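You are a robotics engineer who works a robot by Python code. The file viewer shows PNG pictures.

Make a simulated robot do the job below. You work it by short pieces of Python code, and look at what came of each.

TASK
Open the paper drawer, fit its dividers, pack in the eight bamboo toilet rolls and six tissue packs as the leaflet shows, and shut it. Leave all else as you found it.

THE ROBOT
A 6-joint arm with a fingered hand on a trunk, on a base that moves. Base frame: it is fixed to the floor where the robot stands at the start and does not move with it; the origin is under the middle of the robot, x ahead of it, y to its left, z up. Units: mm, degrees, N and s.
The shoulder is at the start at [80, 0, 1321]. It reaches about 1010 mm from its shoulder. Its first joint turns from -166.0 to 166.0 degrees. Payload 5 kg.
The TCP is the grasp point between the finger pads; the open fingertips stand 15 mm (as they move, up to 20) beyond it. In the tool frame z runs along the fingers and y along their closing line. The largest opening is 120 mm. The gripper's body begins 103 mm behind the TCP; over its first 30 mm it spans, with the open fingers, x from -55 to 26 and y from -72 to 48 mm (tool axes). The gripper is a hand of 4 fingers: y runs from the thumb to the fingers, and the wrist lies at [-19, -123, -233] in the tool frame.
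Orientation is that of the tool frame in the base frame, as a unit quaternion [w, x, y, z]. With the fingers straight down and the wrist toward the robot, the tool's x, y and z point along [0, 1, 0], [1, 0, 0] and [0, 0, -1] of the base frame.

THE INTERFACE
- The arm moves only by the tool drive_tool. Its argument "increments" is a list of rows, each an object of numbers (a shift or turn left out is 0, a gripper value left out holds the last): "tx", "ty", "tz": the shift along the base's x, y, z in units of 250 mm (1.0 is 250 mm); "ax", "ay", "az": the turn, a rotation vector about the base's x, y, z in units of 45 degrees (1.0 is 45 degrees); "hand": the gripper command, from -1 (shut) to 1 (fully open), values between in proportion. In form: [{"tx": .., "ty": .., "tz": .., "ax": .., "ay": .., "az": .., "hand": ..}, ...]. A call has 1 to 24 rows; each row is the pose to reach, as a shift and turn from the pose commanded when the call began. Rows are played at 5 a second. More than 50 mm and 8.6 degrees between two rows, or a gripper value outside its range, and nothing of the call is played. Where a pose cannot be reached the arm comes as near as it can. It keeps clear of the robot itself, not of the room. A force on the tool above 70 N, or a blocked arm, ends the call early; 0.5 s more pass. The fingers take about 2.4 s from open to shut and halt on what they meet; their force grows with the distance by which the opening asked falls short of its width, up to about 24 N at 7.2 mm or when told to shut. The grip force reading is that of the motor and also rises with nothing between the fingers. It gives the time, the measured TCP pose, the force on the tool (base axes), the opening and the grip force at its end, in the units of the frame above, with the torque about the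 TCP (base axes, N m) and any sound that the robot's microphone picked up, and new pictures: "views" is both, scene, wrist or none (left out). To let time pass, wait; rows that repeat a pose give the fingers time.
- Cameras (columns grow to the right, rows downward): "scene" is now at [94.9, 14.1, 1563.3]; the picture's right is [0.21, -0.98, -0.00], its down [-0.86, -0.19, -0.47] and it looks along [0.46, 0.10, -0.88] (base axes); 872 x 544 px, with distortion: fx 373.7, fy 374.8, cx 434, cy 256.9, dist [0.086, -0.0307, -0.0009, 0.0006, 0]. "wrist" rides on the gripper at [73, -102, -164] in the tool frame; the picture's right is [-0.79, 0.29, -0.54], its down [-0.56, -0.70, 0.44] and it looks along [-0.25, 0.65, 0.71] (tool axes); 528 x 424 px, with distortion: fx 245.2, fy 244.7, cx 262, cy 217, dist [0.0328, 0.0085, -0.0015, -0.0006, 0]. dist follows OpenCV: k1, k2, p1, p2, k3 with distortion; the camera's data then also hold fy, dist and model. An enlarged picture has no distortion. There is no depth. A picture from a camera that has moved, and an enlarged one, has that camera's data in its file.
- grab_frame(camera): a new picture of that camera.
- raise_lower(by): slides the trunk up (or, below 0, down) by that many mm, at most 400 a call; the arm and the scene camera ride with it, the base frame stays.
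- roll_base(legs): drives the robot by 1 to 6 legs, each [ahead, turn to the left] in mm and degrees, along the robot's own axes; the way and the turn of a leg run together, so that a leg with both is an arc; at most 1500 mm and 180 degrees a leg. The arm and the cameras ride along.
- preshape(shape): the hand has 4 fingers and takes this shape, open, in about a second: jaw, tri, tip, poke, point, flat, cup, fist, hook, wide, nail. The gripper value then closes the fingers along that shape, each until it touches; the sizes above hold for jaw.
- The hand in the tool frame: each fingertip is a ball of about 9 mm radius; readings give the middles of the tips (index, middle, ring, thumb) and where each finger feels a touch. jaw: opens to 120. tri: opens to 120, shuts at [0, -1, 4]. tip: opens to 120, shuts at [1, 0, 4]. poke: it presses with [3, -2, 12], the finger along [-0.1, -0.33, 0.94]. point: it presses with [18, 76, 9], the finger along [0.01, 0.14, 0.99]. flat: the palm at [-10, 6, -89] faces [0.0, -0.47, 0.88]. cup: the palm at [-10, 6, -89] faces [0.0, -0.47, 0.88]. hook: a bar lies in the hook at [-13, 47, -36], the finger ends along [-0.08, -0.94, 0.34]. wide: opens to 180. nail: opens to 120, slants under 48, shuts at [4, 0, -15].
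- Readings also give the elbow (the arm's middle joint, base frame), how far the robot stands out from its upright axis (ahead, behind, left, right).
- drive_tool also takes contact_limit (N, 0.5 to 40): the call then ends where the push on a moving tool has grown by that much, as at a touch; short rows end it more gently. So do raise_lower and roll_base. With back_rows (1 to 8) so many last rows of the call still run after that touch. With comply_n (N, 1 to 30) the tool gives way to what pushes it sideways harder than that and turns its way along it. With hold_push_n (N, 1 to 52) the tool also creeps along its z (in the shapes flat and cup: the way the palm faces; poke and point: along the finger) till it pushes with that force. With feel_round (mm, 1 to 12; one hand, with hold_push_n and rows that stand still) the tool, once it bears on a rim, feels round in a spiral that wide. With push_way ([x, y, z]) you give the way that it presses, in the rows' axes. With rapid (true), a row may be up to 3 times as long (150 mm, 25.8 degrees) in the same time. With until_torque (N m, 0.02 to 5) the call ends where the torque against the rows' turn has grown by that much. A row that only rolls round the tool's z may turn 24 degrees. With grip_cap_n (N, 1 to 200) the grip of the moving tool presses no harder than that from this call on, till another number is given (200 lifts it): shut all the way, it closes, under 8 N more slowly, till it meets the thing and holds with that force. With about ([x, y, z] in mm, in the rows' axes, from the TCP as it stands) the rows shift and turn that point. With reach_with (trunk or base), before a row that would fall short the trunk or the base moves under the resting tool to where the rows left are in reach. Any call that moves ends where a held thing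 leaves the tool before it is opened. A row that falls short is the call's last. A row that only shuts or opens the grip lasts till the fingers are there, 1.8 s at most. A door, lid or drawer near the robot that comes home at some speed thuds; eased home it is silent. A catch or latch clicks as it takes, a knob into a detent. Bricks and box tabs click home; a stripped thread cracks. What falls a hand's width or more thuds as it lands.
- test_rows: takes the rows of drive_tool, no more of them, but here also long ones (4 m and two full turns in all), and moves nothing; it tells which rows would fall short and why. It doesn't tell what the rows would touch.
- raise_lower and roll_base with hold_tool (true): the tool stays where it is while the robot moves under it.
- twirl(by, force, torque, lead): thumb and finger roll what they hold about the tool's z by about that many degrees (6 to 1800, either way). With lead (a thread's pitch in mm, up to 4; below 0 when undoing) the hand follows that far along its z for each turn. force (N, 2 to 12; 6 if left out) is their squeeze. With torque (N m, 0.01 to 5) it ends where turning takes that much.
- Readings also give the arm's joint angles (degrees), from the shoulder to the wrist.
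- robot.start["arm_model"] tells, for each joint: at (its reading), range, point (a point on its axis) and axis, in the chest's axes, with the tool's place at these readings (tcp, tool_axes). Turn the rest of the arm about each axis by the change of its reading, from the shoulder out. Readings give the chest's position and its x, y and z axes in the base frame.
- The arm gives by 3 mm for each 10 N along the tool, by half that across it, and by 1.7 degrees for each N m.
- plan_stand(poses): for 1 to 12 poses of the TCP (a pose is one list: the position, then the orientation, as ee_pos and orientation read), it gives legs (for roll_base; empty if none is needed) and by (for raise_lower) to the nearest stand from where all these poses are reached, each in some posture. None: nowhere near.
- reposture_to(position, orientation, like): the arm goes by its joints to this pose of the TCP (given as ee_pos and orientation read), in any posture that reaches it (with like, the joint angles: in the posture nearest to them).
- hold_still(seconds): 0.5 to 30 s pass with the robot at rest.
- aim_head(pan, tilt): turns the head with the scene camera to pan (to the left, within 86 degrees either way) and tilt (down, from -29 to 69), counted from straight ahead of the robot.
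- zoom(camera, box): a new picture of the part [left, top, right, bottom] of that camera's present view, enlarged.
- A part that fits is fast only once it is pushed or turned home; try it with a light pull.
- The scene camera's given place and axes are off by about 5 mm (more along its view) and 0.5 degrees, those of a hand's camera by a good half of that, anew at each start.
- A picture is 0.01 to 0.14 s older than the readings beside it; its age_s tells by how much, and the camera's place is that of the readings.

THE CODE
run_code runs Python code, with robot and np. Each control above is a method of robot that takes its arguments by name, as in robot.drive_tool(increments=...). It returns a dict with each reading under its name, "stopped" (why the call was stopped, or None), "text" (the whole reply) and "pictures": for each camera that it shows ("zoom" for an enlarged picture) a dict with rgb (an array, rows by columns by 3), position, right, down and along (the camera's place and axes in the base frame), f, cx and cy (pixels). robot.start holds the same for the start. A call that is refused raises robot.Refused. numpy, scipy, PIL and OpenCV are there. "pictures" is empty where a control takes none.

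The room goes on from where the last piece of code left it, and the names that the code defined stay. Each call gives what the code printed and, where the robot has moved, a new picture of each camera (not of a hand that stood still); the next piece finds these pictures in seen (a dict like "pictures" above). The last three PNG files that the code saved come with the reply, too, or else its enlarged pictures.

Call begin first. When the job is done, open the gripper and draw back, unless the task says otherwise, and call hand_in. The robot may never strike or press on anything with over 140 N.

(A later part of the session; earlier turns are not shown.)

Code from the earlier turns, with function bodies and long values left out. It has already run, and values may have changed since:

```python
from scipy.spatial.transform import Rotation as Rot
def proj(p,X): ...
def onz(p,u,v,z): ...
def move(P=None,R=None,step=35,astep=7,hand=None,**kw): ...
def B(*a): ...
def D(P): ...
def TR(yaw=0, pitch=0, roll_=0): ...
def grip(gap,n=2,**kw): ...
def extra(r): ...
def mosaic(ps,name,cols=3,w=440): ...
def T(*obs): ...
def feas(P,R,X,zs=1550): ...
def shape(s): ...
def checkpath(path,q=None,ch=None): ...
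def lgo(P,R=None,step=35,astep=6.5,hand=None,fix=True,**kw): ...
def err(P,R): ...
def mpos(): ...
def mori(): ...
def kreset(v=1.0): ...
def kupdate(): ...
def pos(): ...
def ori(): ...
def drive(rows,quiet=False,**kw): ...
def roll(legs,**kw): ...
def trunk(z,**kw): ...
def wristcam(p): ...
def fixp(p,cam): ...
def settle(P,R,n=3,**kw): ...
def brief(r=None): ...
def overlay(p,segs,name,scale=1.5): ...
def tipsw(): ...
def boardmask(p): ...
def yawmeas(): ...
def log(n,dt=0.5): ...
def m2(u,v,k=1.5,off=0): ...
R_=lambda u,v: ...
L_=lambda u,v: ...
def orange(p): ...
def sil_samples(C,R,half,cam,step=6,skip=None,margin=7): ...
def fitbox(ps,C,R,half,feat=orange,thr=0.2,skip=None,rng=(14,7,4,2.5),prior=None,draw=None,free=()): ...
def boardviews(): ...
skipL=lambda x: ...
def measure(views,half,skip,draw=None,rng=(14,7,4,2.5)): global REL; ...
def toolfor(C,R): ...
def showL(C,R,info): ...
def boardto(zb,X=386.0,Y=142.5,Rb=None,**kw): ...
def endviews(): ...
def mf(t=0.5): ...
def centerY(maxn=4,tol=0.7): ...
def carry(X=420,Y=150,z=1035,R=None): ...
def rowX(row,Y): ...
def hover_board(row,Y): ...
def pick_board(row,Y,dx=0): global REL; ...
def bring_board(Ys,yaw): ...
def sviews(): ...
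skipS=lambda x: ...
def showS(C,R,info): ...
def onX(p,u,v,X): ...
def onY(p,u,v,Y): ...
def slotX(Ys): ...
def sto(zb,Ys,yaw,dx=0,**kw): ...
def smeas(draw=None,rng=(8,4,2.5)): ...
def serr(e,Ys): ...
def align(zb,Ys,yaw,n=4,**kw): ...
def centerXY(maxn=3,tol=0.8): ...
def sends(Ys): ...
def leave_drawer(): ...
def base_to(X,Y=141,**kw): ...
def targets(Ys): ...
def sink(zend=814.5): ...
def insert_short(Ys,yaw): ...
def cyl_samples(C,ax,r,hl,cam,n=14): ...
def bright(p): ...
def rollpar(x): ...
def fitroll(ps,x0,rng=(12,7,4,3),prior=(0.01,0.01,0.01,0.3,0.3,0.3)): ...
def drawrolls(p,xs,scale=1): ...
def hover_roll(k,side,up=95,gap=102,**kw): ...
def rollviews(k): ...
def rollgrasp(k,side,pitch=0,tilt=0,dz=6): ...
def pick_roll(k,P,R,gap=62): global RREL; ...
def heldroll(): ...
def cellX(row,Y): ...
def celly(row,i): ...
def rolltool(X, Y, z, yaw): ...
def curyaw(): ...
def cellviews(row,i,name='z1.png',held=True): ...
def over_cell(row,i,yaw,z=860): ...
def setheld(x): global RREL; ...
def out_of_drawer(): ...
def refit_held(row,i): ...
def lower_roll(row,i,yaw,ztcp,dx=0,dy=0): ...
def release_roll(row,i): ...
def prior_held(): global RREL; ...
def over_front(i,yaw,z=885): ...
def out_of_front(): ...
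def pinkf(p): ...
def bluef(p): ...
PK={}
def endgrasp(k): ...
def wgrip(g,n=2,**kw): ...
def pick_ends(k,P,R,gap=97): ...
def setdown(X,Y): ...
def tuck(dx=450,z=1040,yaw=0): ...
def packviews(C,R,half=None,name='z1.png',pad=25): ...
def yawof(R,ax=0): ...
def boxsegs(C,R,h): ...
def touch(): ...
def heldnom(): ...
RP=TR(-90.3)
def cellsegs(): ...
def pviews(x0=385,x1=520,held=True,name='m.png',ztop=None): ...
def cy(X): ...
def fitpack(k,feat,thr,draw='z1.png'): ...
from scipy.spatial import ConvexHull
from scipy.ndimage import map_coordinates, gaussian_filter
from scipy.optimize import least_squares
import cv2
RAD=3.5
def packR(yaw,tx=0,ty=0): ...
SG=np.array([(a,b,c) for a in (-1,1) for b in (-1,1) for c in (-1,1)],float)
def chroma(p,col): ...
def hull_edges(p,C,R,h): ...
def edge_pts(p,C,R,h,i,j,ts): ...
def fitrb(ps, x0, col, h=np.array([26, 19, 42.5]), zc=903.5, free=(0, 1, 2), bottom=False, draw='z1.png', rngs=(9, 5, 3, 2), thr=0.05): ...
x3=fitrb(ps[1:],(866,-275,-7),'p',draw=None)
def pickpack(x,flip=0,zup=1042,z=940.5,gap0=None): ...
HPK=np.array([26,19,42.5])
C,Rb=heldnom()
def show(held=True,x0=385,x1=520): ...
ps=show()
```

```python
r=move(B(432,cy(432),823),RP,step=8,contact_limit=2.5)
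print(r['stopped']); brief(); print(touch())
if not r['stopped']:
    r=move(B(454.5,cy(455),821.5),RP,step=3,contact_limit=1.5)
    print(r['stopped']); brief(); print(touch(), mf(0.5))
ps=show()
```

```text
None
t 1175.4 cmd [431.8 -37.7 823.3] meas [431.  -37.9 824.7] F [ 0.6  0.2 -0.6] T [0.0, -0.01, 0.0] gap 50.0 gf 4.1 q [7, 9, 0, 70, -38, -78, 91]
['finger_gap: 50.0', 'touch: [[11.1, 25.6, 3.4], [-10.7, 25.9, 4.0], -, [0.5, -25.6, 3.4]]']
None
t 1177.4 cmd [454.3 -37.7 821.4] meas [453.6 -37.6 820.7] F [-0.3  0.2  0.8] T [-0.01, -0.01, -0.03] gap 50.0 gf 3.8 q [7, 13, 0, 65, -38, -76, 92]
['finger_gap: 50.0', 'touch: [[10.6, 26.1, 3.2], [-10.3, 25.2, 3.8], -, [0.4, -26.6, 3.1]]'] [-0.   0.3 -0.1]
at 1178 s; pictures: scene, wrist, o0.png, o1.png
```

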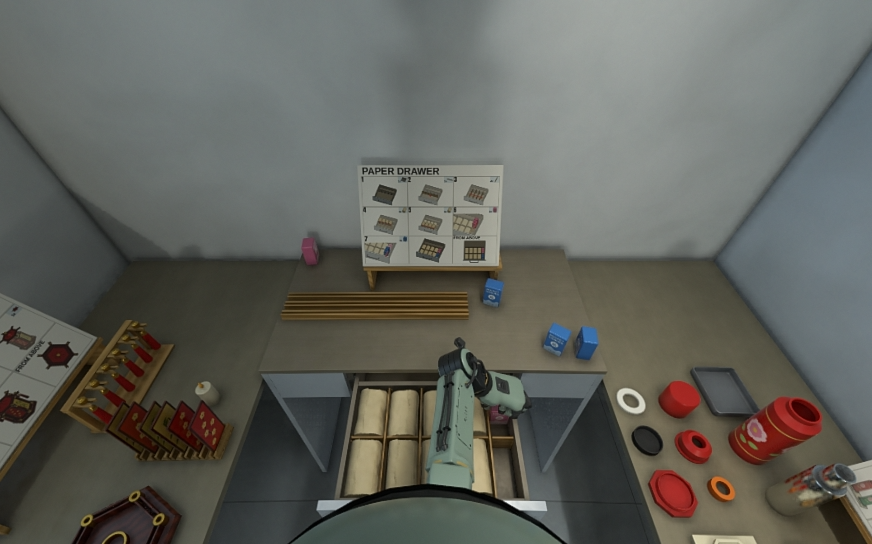

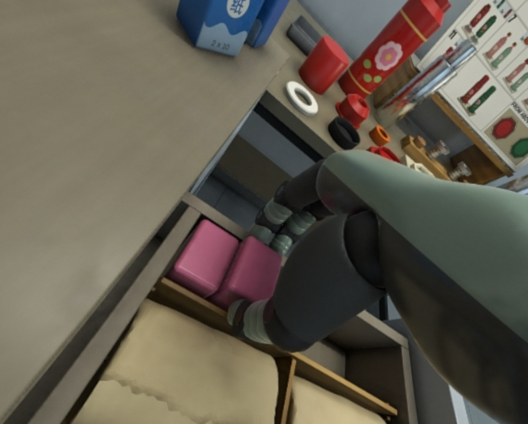

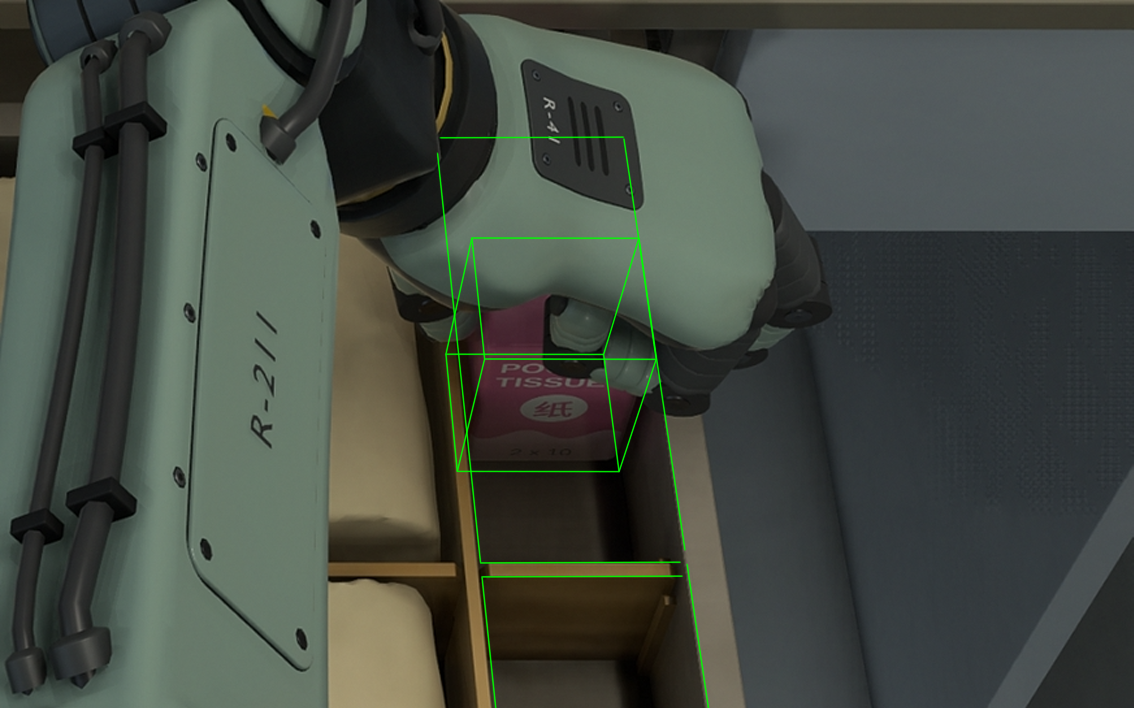

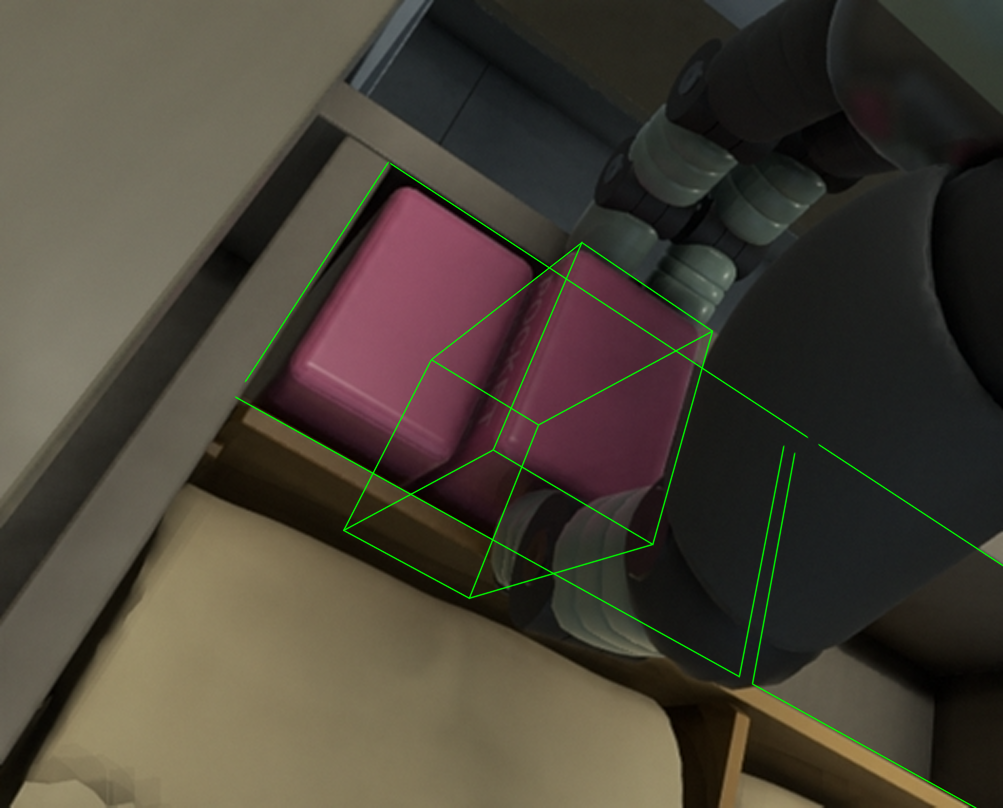

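```python
r=move(B(456.5,cy(455),821),RP,step=2,contact_limit=1.5)
print(r['stopped']); brief(); print(touch(), mf(0.5))
r=move(B(455.8,cy(455),820.5),RP,step=2)
def relpack(dx=0):
    r=grip(56,3); print(extra(r), touch())
    r=grip(64,2); print(extra(r), touch())
    P=D(pos())
    move(B(P[0]+dx,P[1],852),RP,step=10)
relpack()
lgo(B(425,-30,905),RP)
ps=pviews(held=False)
mosaic(ps,'m.png',2,760)
```

```text
None
t 1178.6 cmd [456.3 -37.7 821. ] meas [455.5 -37.7 821. ] F [-1.   0.1  0.1] T [0.04, 0.03, 0.03] gap 49.5 gf 4.5 q [7, 14, 0, 64, -38, -76, 92]
['finger_gap: 49.5', 'touch: [[11.0, 26.3, 3.5], [-10.9, 25.3, 3.7], -, [-0.6, -26.3, 2.9]]'] [-1.1 -0.2  0.2]
[] ['finger_gap: 55.3']
[] ['finger_gap: 62.8']
at 1184 s; pictures: scene, wrist, m.png
```

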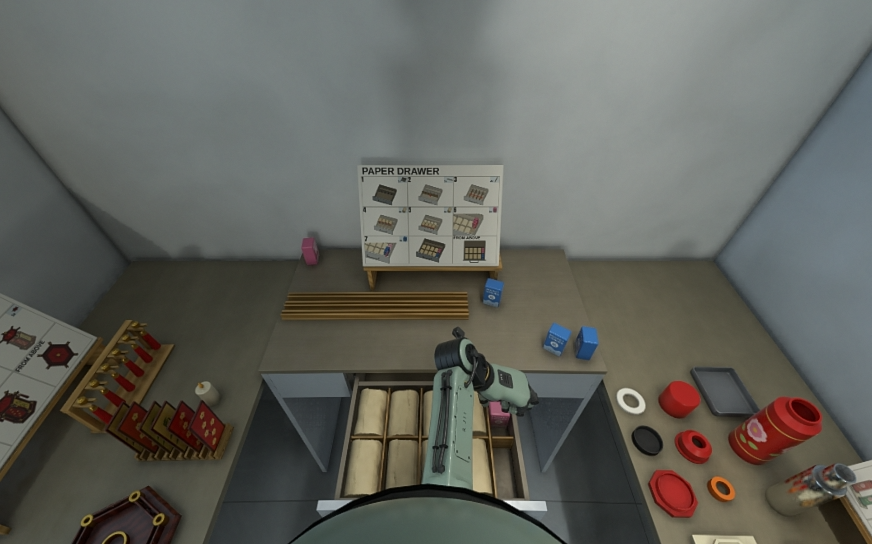

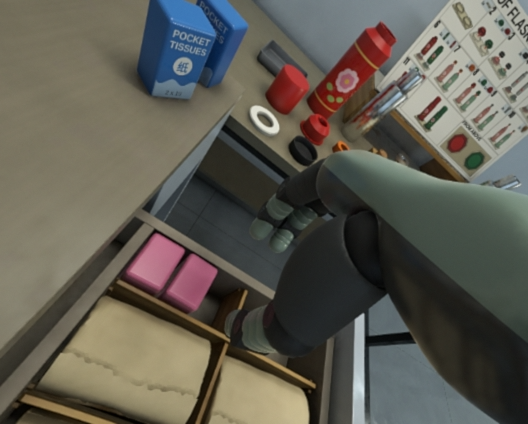

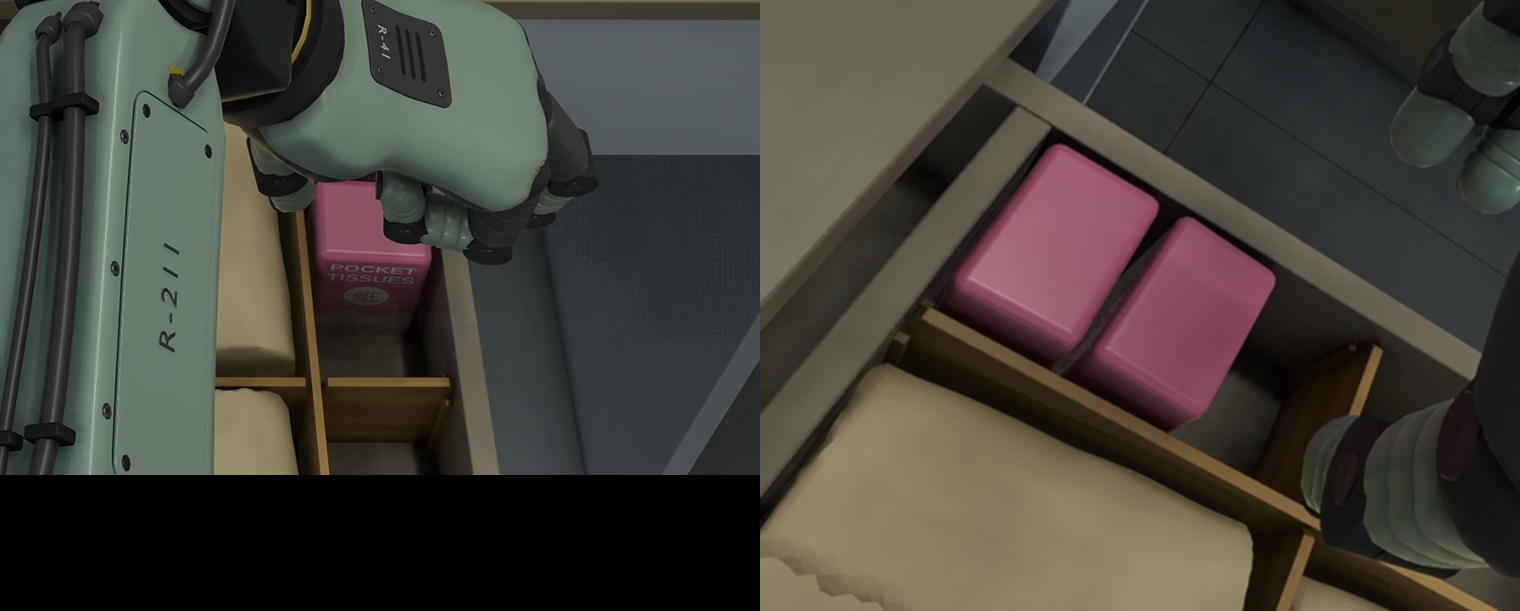

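```python
p=ps[1]; s=p['rgb'].shape[1]/760
for uv in [(423,213),(519,276),(438,412),(329,346),(295,140),(400,203),(595,342),(540,505)]:
    print(uv,np.round(D(onz(p,uv[0]*s,uv[1]*s,809 if uv[0]<530 else 796.5)),1))
# options for p2
for X,zs in ((190,1550),(190,1450),(220,1450),(220,1380)):
    for yaw in (-83.4,96.6):
        for lean in (30,45,60):
            R=Rot.from_rotvec(np.radians(-lean)*(B(-np.sin(np.radians(6.6)),np.cos(np.radians(6.6)),0)-B(0,0,0))).as_matrix()@TR(yaw)
            q,e=feas(B(955,566,935),R,X,zs)
            print(X,zs,yaw,lean,np.round(D(R[:,2]),2),np.round(q).astype(int).tolist(),round(e,1))
```

```text
(423, 213) [467.2 -64.  809. ]
(519, 276) [429.9 -62.5 809. ]
(438, 412) [434.3 -13.1 809. ]
(329, 346) [470.8 -14.8 809. ]
(295, 140) [511.7 -62.9 809. ]
(400, 203) [474.9 -62.9 809. ]
(595, 342) [391.9 -62.2 796.5]
(540, 505) [389.4  -7.1 796.5]
190 1550 -83.4 30 [ 0.5  0.1 -0.9] [-42, 54, 0, 12, -47, -59, 152] 80.1
190 1550 -83.4 45 [ 0.7  0.1 -0.7] [-44, 51, 0, 12, -58, -56, 167] 74.9
190 1550 -83.4 60 [ 0.9  0.1 -0.5] [-45, 48, 0, 12, 109, 55, 3] 79.9
190 1550 96.6 30 [ 0.5  0.1 -0.9] [-27, 53, 0, 12, 50, -31, -115] 24.5
190 1550 96.6 45 [ 0.7  0.1 -0.7] [-28, 49, 0, 12, 69, -22, -142] 6.5
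190 1550 96.6 60 [ 0.9  0.1 -0.5] [-29, 45, 0, 12, -65, 19, -15] 3.9
190 1450 -83.4 30 [ 0.5  0.1 -0.9] [-43, 60, 0, 12, -46, -70, 149] 47.4
190 1450 -83.4 45 [ 0.7  0.1 -0.7] [-46, 57, 0, 12, -57, -67, 164] 38.6
190 1450 -83.4 60 [ 0.9  0.1 -0.5] [-47, 54, 0, 12, 110, 65, -1] 40.4
190 1450 96.6 30 [ 0.5  0.1 -0.9] [-26, 49, 0, 37, 34, -51, -94] 0.0
190 1450 96.6 45 [ 0.7  0.1 -0.7] [-28, 38, 0, 52, 32, -42, -100] 0.0
190 1450 96.6 60 [ 0.9  0.1 -0.5] [-29, 31, 0, 56, 39, -28, -114] 0.0
220 1450 -83.4 30 [ 0.5  0.1 -0.9] [-45, 60, 0, 12, -46, -74, 150] 34.4
220 1450 -83.4 45 [ 0.7  0.1 -0.7] [-48, 57, 0, 12, -57, -71, 165] 26.3
220 1450 -83.4 60 [ 0.9  0.1 -0.5] [-49, 53, 0, 12, 110, 69, 1] 28.9
220 1450 96.6 30 [ 0.5  0.1 -0.9] [-27, 42, 0, 51, 31, -56, -89] 0.0
220 1450 96.6 45 [ 0.7  0.1 -0.7] [-29, 32, 0, 62, 29, -45, -95] 0.0
220 1450 96.6 60 [ 0.9  0.1 -0.5] [-30, 26, 0, 65, 33, -30, -108] 0.0
220 1380 -83.4 30 [ 0.5  0.1 -0.9] [-46, 65, 0, 12, -46, -81, 147] 17.5
220 1380 -83.4 45 [ 0.7  0.1 -0.7] [-48, 62, 0, 12, -57, -78, 162] 6.7
220 1380 -83.4 60 [ 0.9  0.1 -0.5] [-50, 58, 0, 12, 111, 76, -2] 6.5
220 1380 96.6 30 [ 0.5  0.1 -0.9] [-27, 42, 0, 62, 28, -66, -82] 0.0
220 1380 96.6 45 [ 0.7  0.1 -0.7] [-29, 33, 0, 72, 25, -55, -88] 0.0
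220 1380 96.6 60 [ 0.9  0.1 -0.5] [-30, 26, 0, 76, 25, -40, -98] 0.0
at 1184 s; pictures: none, as the robot has not moved
```

```python
lgo(B(430,20,985),TR(-55))
tuck()
base_to(190)
def RL(yaw,lean,flip=90):
    a=np.radians(yaw)
    return Rot.from_rotvec(np.radians(-lean)*(B(-np.sin(a),np.cos(a),0)-B(0,0,0))).as_matrix()@TR(yaw+flip)
lgo(B(740,500,1090),TR(20))
trunk(1470)
brief()
R2=RL(6.6,40)
print(feas(B(800,550,1030),R2,190,1470), feas(B(962,567,924),R2,190,1470), feas(B(860,567,930),R2,190,1470),feas(B(860,567,940),TR(6.6),190,1470))
lgo(B(800,550,1030),R2)
P2=B(962.5,567,924)
lgo(P2-R2[:,2]*95,R2)
settle(P2-R2[:,2]*95,R2)
brief()
ps=packviews(*PK['p2'])
x2=fitrb(ps[1:],(962,567,6.6),'p',draw=None)
xs=fitrb(ps[:1],(962,567,6.6),'p',draw=None)
fitrb(ps,x2[:3],'p')
```

```text
desk frame (array([185.3, 136.4]), 0.1999999999999993)
t 1196.2 cmd [ 741.1  500.1 1009.6] meas [ 741.1  500.1 1009.6] F [-0.1 -0.1  0.1] T [0.02, -0.01, -0.02] gap 63.0 gf 0.1 q [-39, 18, 0, 104, -11, -87, 16]
(array([-33.6,  19.5,   0. ,  97.8,  19.1, -68.4, -75.9]), 2.6690501530096726e-13) (array([ -26.8,   44.1,    0. ,   37.1,   37.8,  -39.2, -104.3]), 5.076359848369342e-13) (array([-31.6,  25.5,   0. ,  71.3,  25.4, -50. , -86.9]), 4.016947411621126e-13) (array([-39.9,  36.1,   0. ,  61.9, -21. , -67.2,  36.2]), 5.513897335079837e-13)
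t 1205.4 cmd [901.6 560.  997. ] meas [900.6 560.2 997.9] F [ 0.  -0.2 -0.5] T [-0.02, 0.01, -0.01] gap 63.0 gf 0.2 q [-29, 32, 0, 71, 26, -58, -87]
fit [961.8 565.9   6.2   0.    0.    0.    0.    0. ] n 38 med 0.02
fit [962.  567.    6.6   0.    0.    0.    0.    0. ] n 8 med 0.0
fit [961.7 566.    5.8   0.    0.    0.    0.    0. ] n 46 med 0.01
at 1205 s; pictures: scene, wrist, z1.png
```

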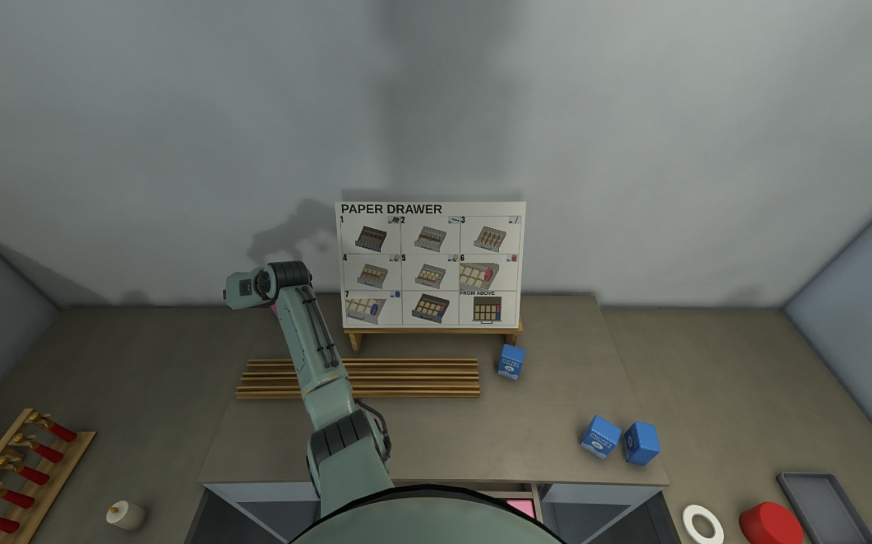

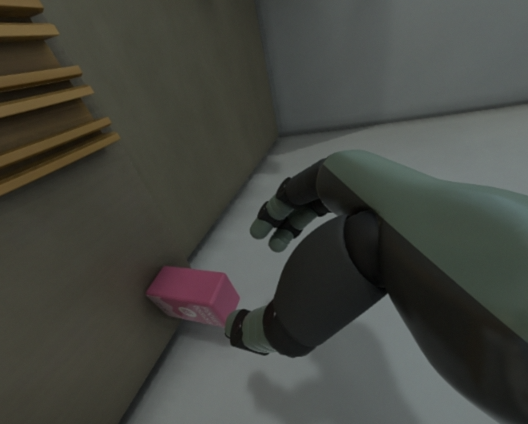

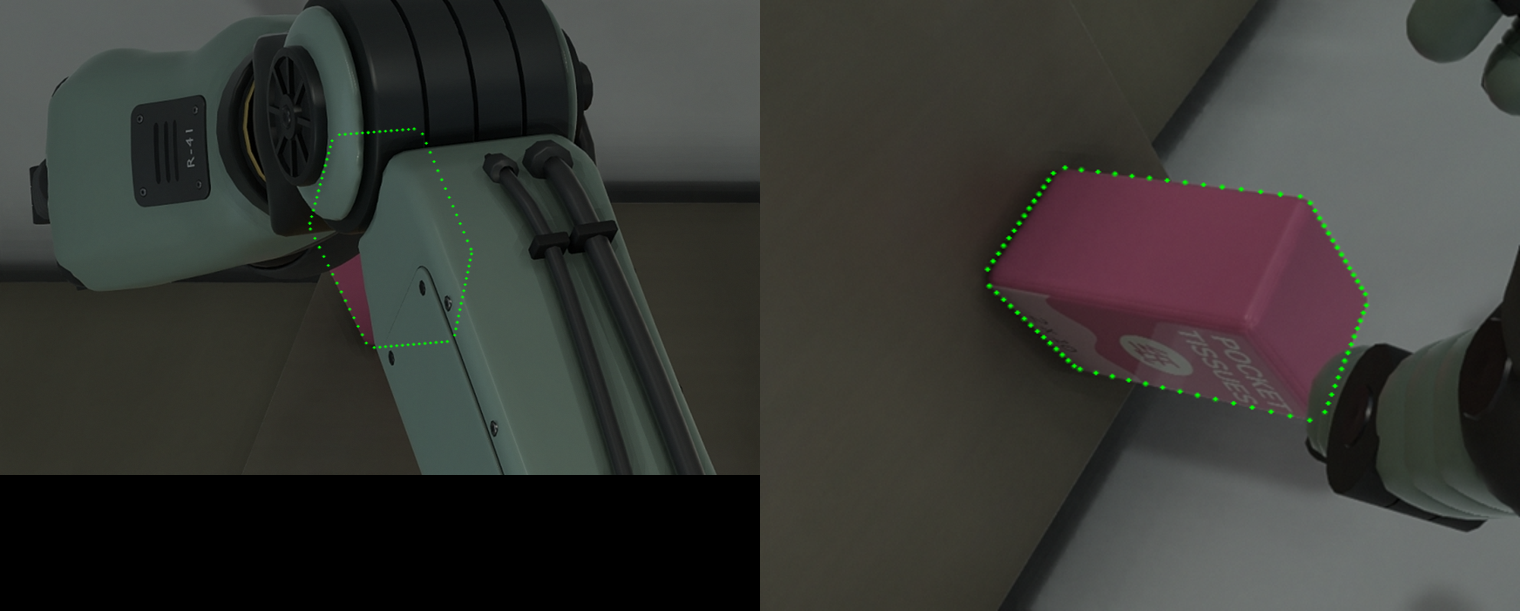

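```python
R2=RL(6.2,40)
P2=B(961.8,565.9,921)-R2[:,2]*4
r=move(P2-R2[:,2]*45,R2,step=20)
r=move(P2,R2,step=8,contact_limit=3); print(r['stopped']); brief()
if not r['stopped']:
    grip(44,2,grip_cap_n=4); move(P2,R2)
    grip(37,2,grip_cap_n=4)
    r=grip(33,4,grip_cap_n=4); brief(); print(touch(),extra(r))
    move(P2+np.array([0,0,10]),R2,step=5); brief(); print(touch())
ps=packviews(B(961.8,565.9,913.5),packR(6.2))
fitrb(ps[1:],(961.8,565.9,6.2),'p',zc=913.5)
```

```text
None
t 1208.7 cmd [959.5 565.6 924.1] meas [961.  565.4 924.1] F [1.  0.4 0.1] T [0.02, 0.02, -0.01] gap 63.0 gf 0.0 q [-27, 44, 0, 37, 38, -39, -105]
t 1213.3 cmd [959.3 565.6 924.1] meas [959.5 565.5 924.5] F [-0.7  0.8  0.5] T [0.01, 0.0, -0.01] gap 35.0 gf 4.4 q [-27, 44, 0, 37, 38, -39, -104]
['finger_gap: 35.0', 'touch: [[10.5, 18.5, 4.8], [-10.7, 19.2, 4.8], -, [-0.1, -18.8, 3.3]]'] []
t 1214.2 cmd [959.5 565.6 934.2] meas [960.6 565.6 935. ] F [-0.4 -0.4 -0.4] T [-0.01, 0.02, -0.03] gap 35.2 gf 3.5 q [-27, 44, 0, 40, 36, -41, -101]
['finger_gap: 35.2', 'touch: [[11.1, 18.3, 5.3], [-11.2, 18.7, 4.0], -, [1.5, -19.0, 3.4]]']
fit [961.6 565.9   7.1   0.    0.    0.    0.    0. ] n 19 med 0.09
at 1214 s; pictures: scene, wrist, z1.png
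```

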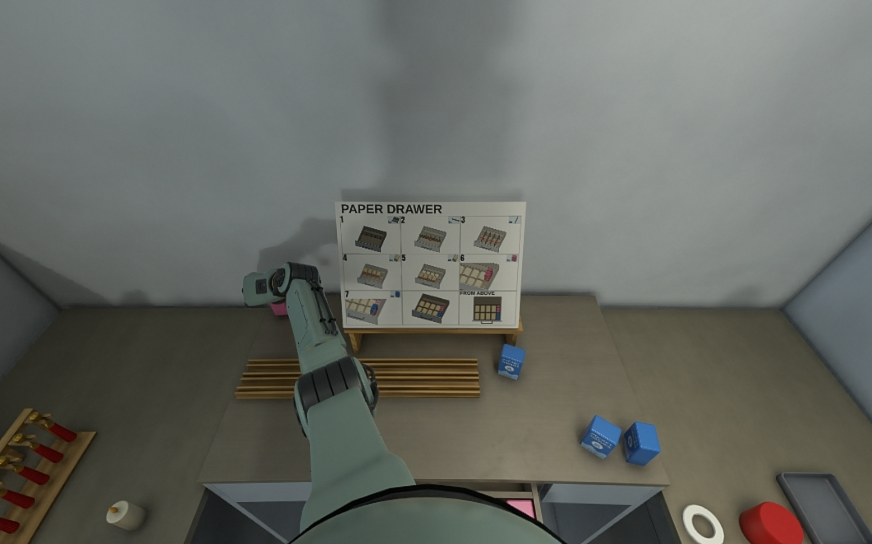

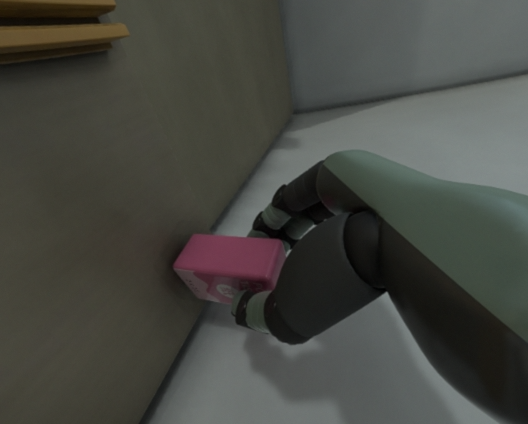

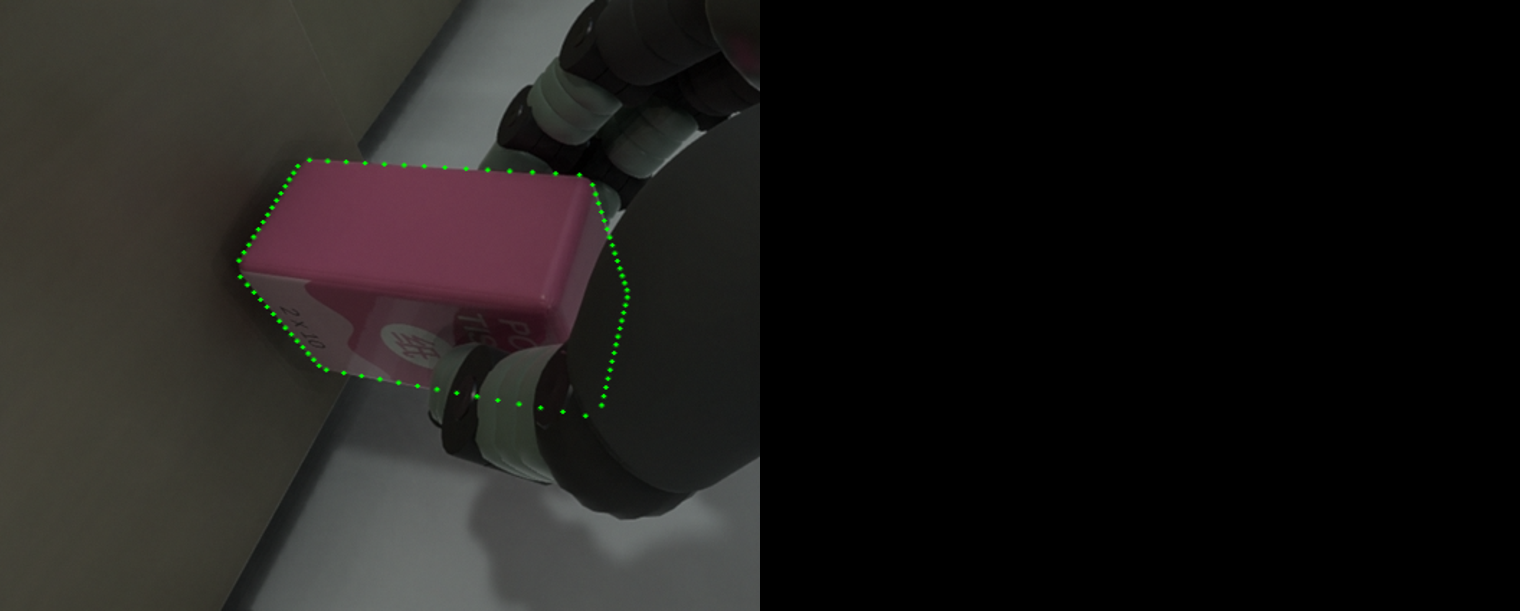

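```python
P3=P2+B(-100,-8,0)-B(0,0,0)
move(P3+np.array([0,0,10]),R2,step=20)
move(P3+np.array([0,0,3]),R2,step=4)
r=move(P3+np.array([0,0,-1.0]),R2,step=1.5,contact_limit=1.5); print(r['stopped']); brief(); print(mf(0.5))
r=grip(44,3); r=grip(64,3); print(extra(r),touch())
move(pos()-R2[:,2]*95,R2,step=20)
lgo(B(800,550,1050),RL(6.2,20,45))
grip(76,2)
lgo(B(855,557,1012),TR(6.2))
settle(B(855,557,1010),TR(6.2))
ps=packviews(B(862,558,903.5),packR(6.2))
x2=fitrb(ps[1:],(862,558,6.2),'p',draw=None)
fitrb(ps,x2[:3],'p')
```

```text
>> stopped in row 3: the force on the tool changed by as much as was aske []
stopped in row 3: the force on the tool changed by as much as was asked; the commanded pose now lies on the row's line, as far along as the tool got
t 1217.8 cmd [859.5 557.8 924.5] meas [859.5 557.8 924.5] F [-0.3 -0.2 -0.1] T [-0.01, -0.01, 0.02] gap 35.2 gf 3.9 q [-31, 25, 0, 71, 26, -50, -88]
[ 0.  -0.1  0.8]
[] ['finger_gap: 61.5']
fit [862.  556.4   5.9   0.    0.    0.    0.    0. ] n 47 med 0.01
fit [861.8 556.6   6.4   0.    0.    0.    0.    0. ] n 75 med 0.21
at 1231 s; pictures: scene, wrist, z1.png
```

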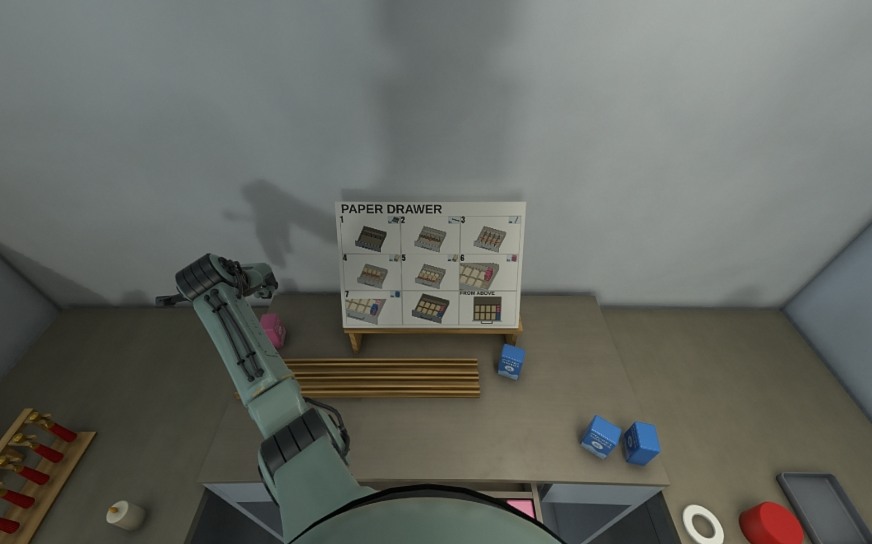

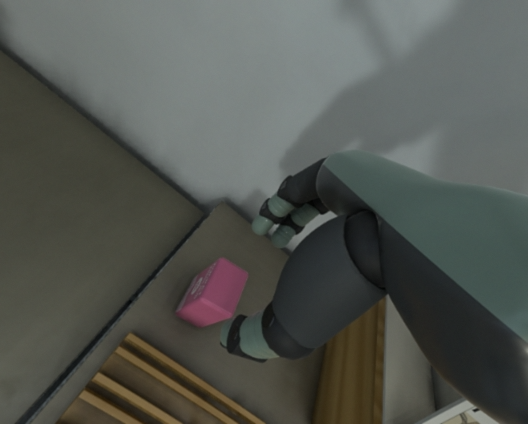

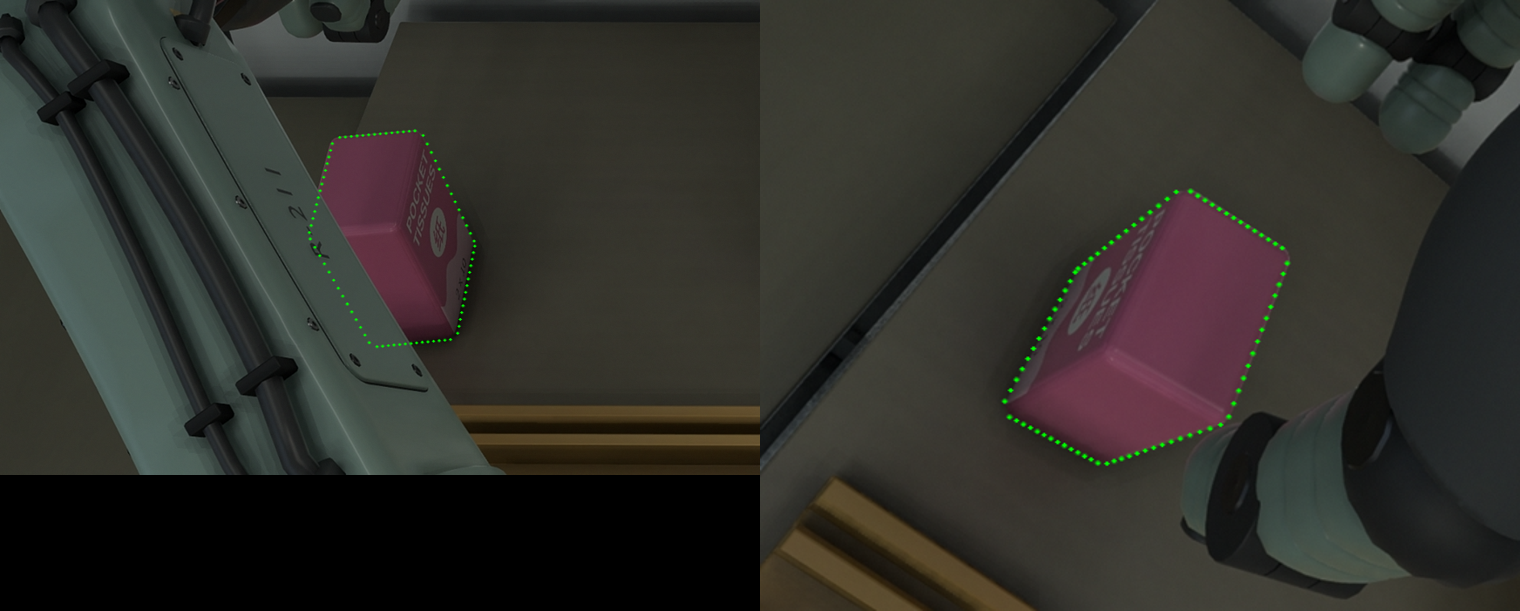

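```python
ok=pickpack(x2,zup=1000)
if ok:
    trunk(1550)
    lgo(B(730,500,1050),TR(0))
    lgo(B(660,141,1050),TR(0))
    base_to(-100)
    lgo(B(425,20,985),TR(-55))
    lgo(B(410,-37,930),RP)
    settle(B(409.5,cy(410)+0.8,897),RP,4)
    brief(); print(touch())
    ps=show()
```

```text
t 1237.7 cmd [862.  556.4 940.5] meas [860.6 556.4 940.7] F [-0.3  0.2 -0.5] T [-0.03, -0.01, 0.0] gap 50.1 gf 4.1 q [-39, 36, 0, 62, -21, -67, 36]
['finger_gap: 50.1', 'touch: [[10.9, 26.4, 4.8], [-11.9, 25.7, 4.6], -, [0.2, -25.8, 3.1]]'] []
t 1240.0 cmd [ 862.3  556.4 1000. ] meas [ 864.   556.4 1000.3] F [ 0.1  0.1 -0.5] T [-0.01, 0.01, 0.02] gap 50.1 gf 3.9 q [-39, 37, 0, 70, -20, -76, 33]
['finger_gap: 50.1', 'touch: [[10.5, 25.8, 4.6], [-11.4, 26.4, 4.2], -, [-0.2, -26.5, 3.7]]'] []
desk frame (array([-95.5, 137.6]), 0.1999999999999993)
t 1258.5 cmd [409.6 -36.7 897.1] meas [409.9 -36.6 897.7] F [-0.5  0.1 -0.6] T [-0.01, -0.0, 0.0] gap 46.6 gf 1.3 q [7, 4, 0, 90, -37, -89, 82]
['finger_gap: 46.6', 'touch: [[10.8, 24.9, 5.7], [-10.7, 25.8, 4.5], -, [0.4, -26.7, 4.2]]']
at 1258 s; pictures: scene, wrist, o0.png, o1.png
```

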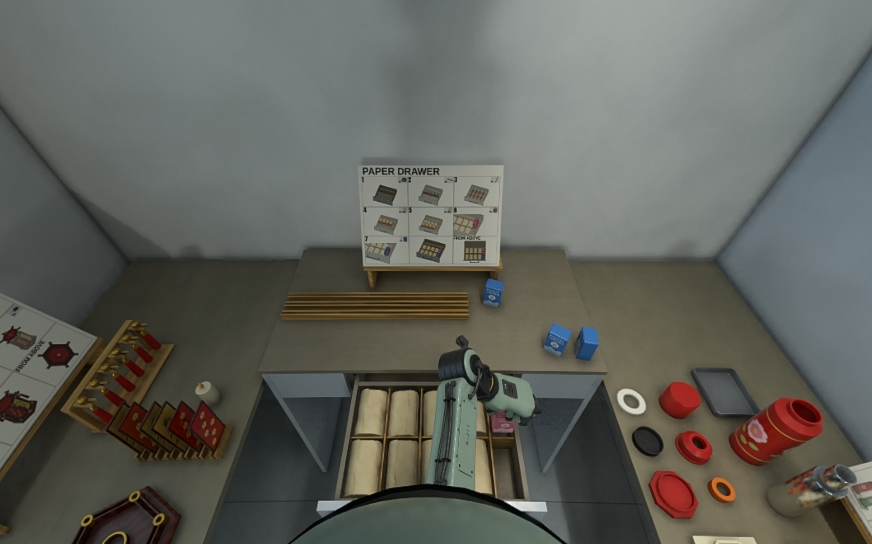

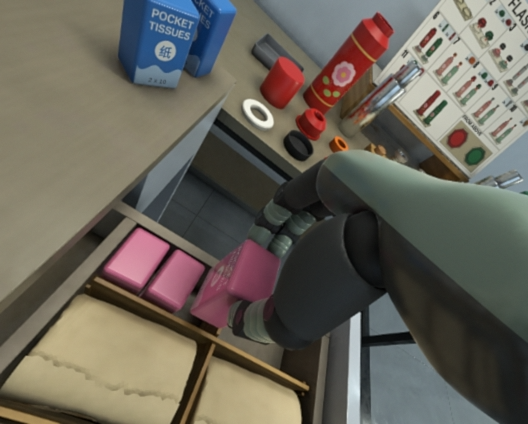

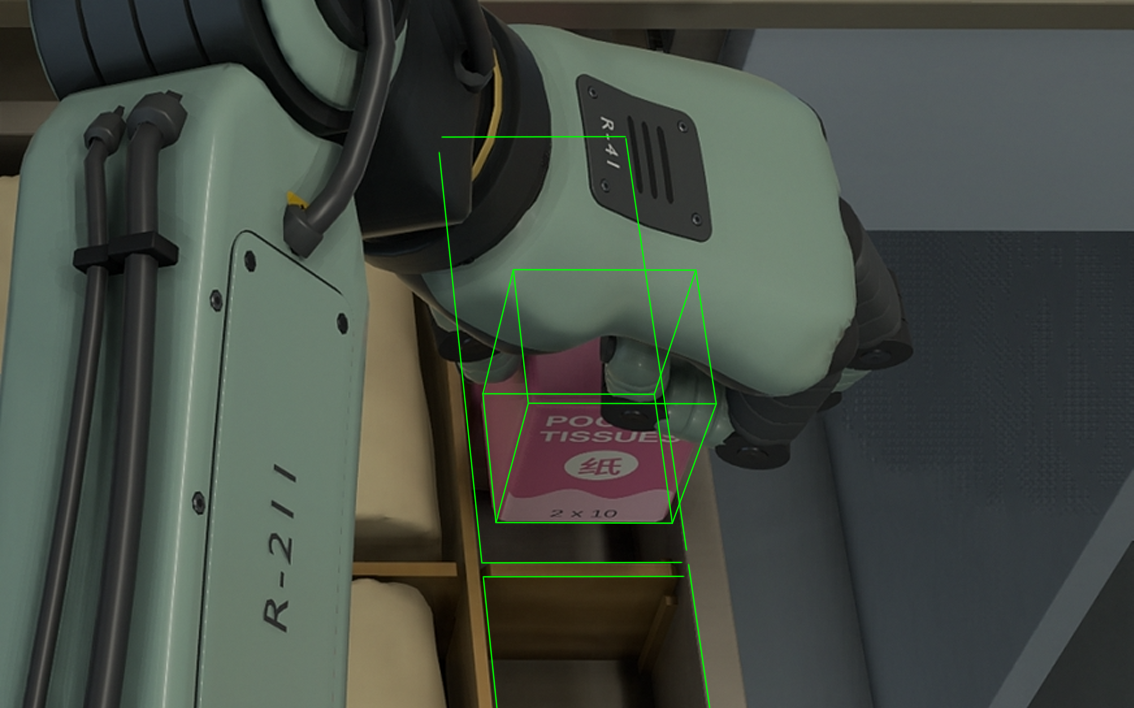

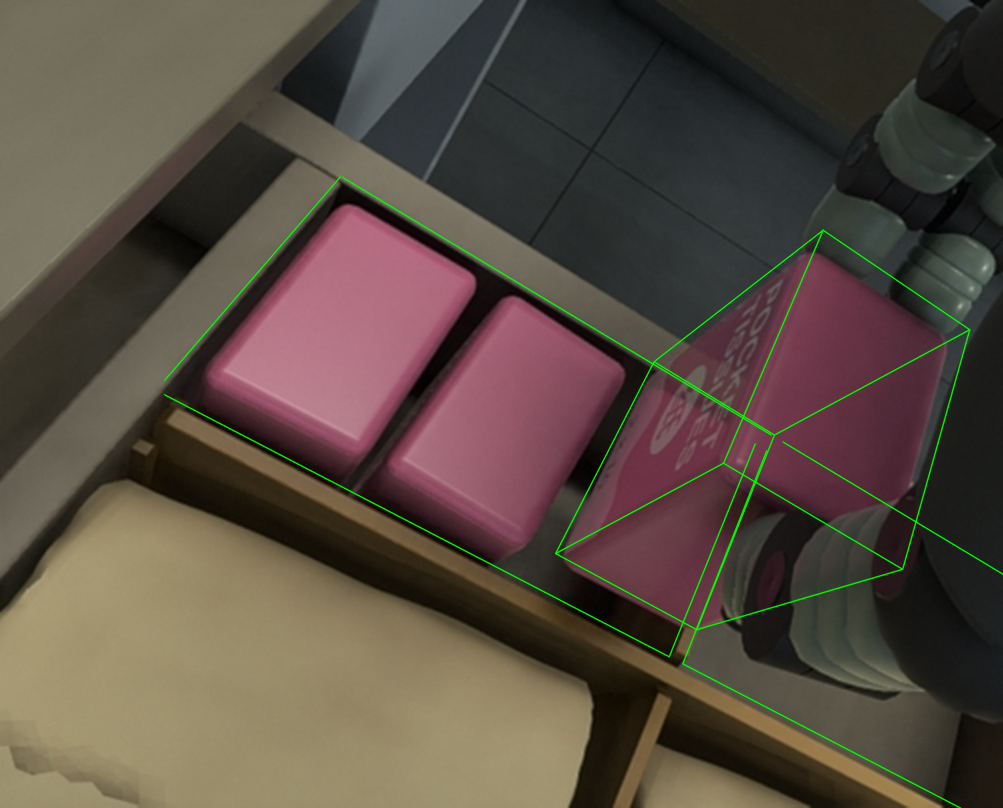

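```python
r=grip(42,4,grip_cap_n=4); brief(); print(touch())
def fitheld(col,draw='z1.png'):
    C,Rb=heldnom(); c=D(C); ps=packviews(C,Rb,HPK,pad=15)
    x=fitrb(ps,(c[0],c[1],yawof(Rb)),col,zc=c[2],free=(0,1,2,3,6,7),bottom=True,rngs=(6,4,3,2),draw=draw,thr=0.03)
    R=packR(x[2],x[6],x[7]); Cc=B(x[0],x[1],c[2]+x[3])
    print('nom',np.round(c,1),'bottom',np.round(D(Cc-R[:,2]*42.5),1),'top',np.round(D(Cc+R[:,2]*42.5),1))
    return Cc,R
Cc,Rr=fitheld('p')
```

```text
t 1259.4 cmd [409.6 -36.7 897.1] meas [409.8 -36.8 897.7] F [ 0.2  0.2 -0.6] T [0.01, -0.02, 0.0] gap 48.6 gf 4.3 q [7, 4, 0, 90, -37, -89, 82]
['finger_gap: 48.6', 'touch: [[12.6, 24.7, 4.3], [-10.6, 26.7, 4.3], -, [0.3, -25.4, 4.5]]']
fit [409.4 -35.4 -89.6  -3.9   0.    0.    0.8   1.8] n 74 med 0.22
nom [409.6 -36.  860.1] bottom [410.  -34.1 813.7] top [408.9 -36.8 898.6]
at 1259 s; pictures: scene, wrist, z1.png
```

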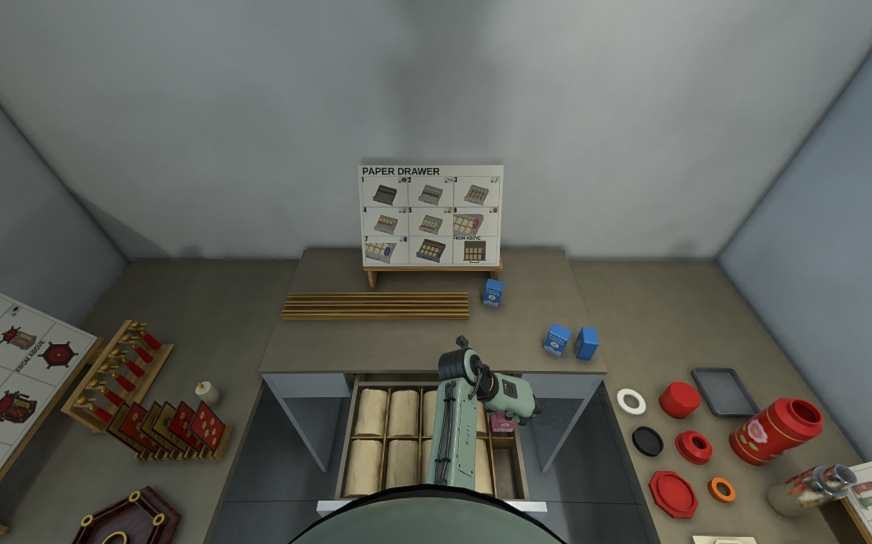

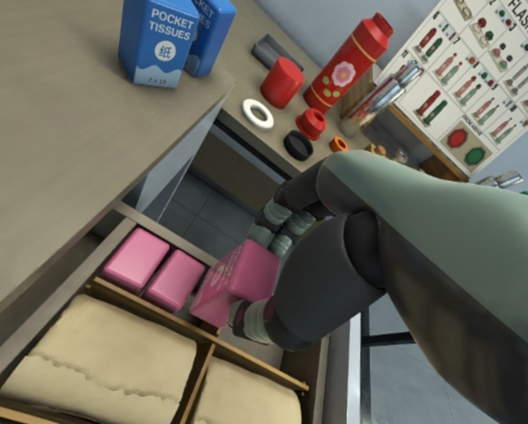

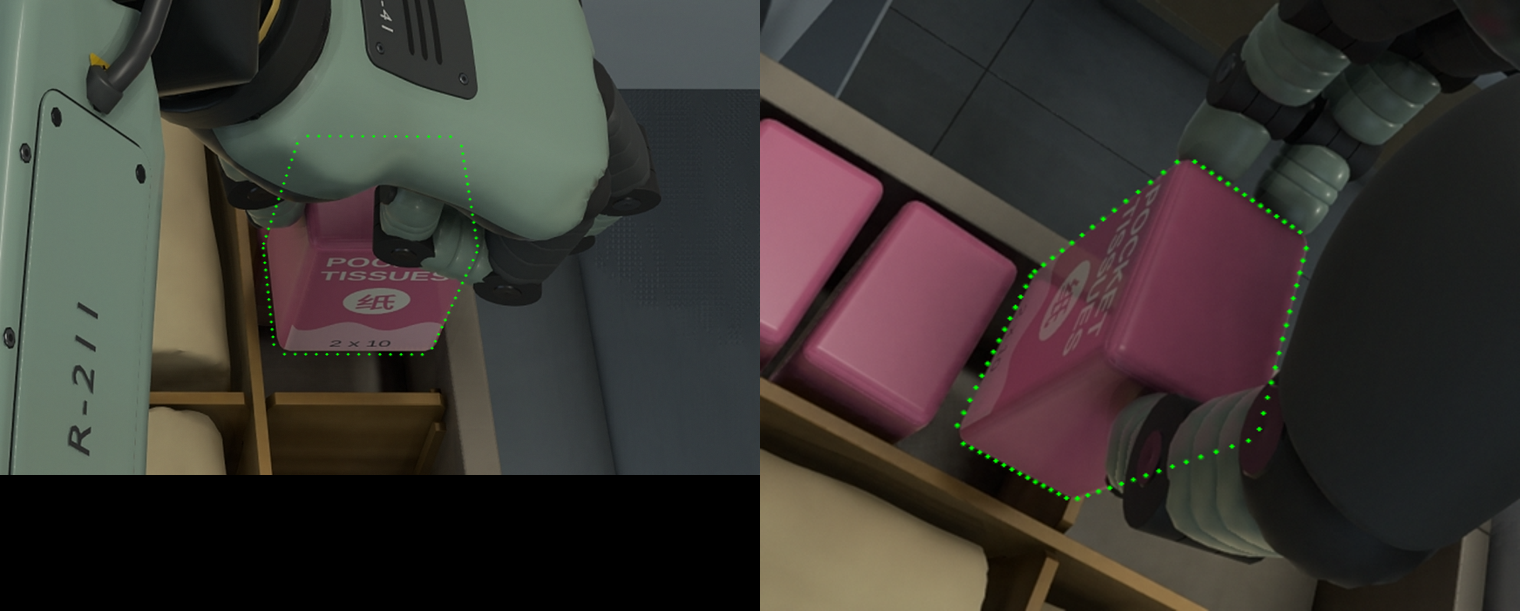

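```python
move(B(409.2,-38.6,896),RP)
r=move(B(409.2,-38.6,865),RP,step=4,contact_limit=1.5); print(r['stopped']); brief(); print(touch())
if not r['stopped']:
    r=move(B(411,-38.0,821),RP,step=5,contact_limit=1.5); print(r['stopped']); brief(); print(touch())
ps=show()
```

```text
>> stopped in row 8: the force on the tool changed by as much as was aske []
stopped in row 8: the force on the tool changed by as much as was asked; the commanded pose now lies on the row's line, as far along as the tool got
t 1262.2 cmd [409.8 -39.2 868.8] meas [409.8 -39.2 868.8] F [-0.1  0.1 -0.1] T [0.0, -0.01, 0.0] gap 46.5 gf 4.0 q [8, 4, 0, 84, -37, -85, 85]
['finger_gap: 46.5', 'touch: [[10.8, 26.6, 4.6], [-11.0, 26.2, 5.1], -, [0.1, -26.4, 3.6]]']
at 1262 s; pictures: scene, wrist, o0.png, o1.png
```

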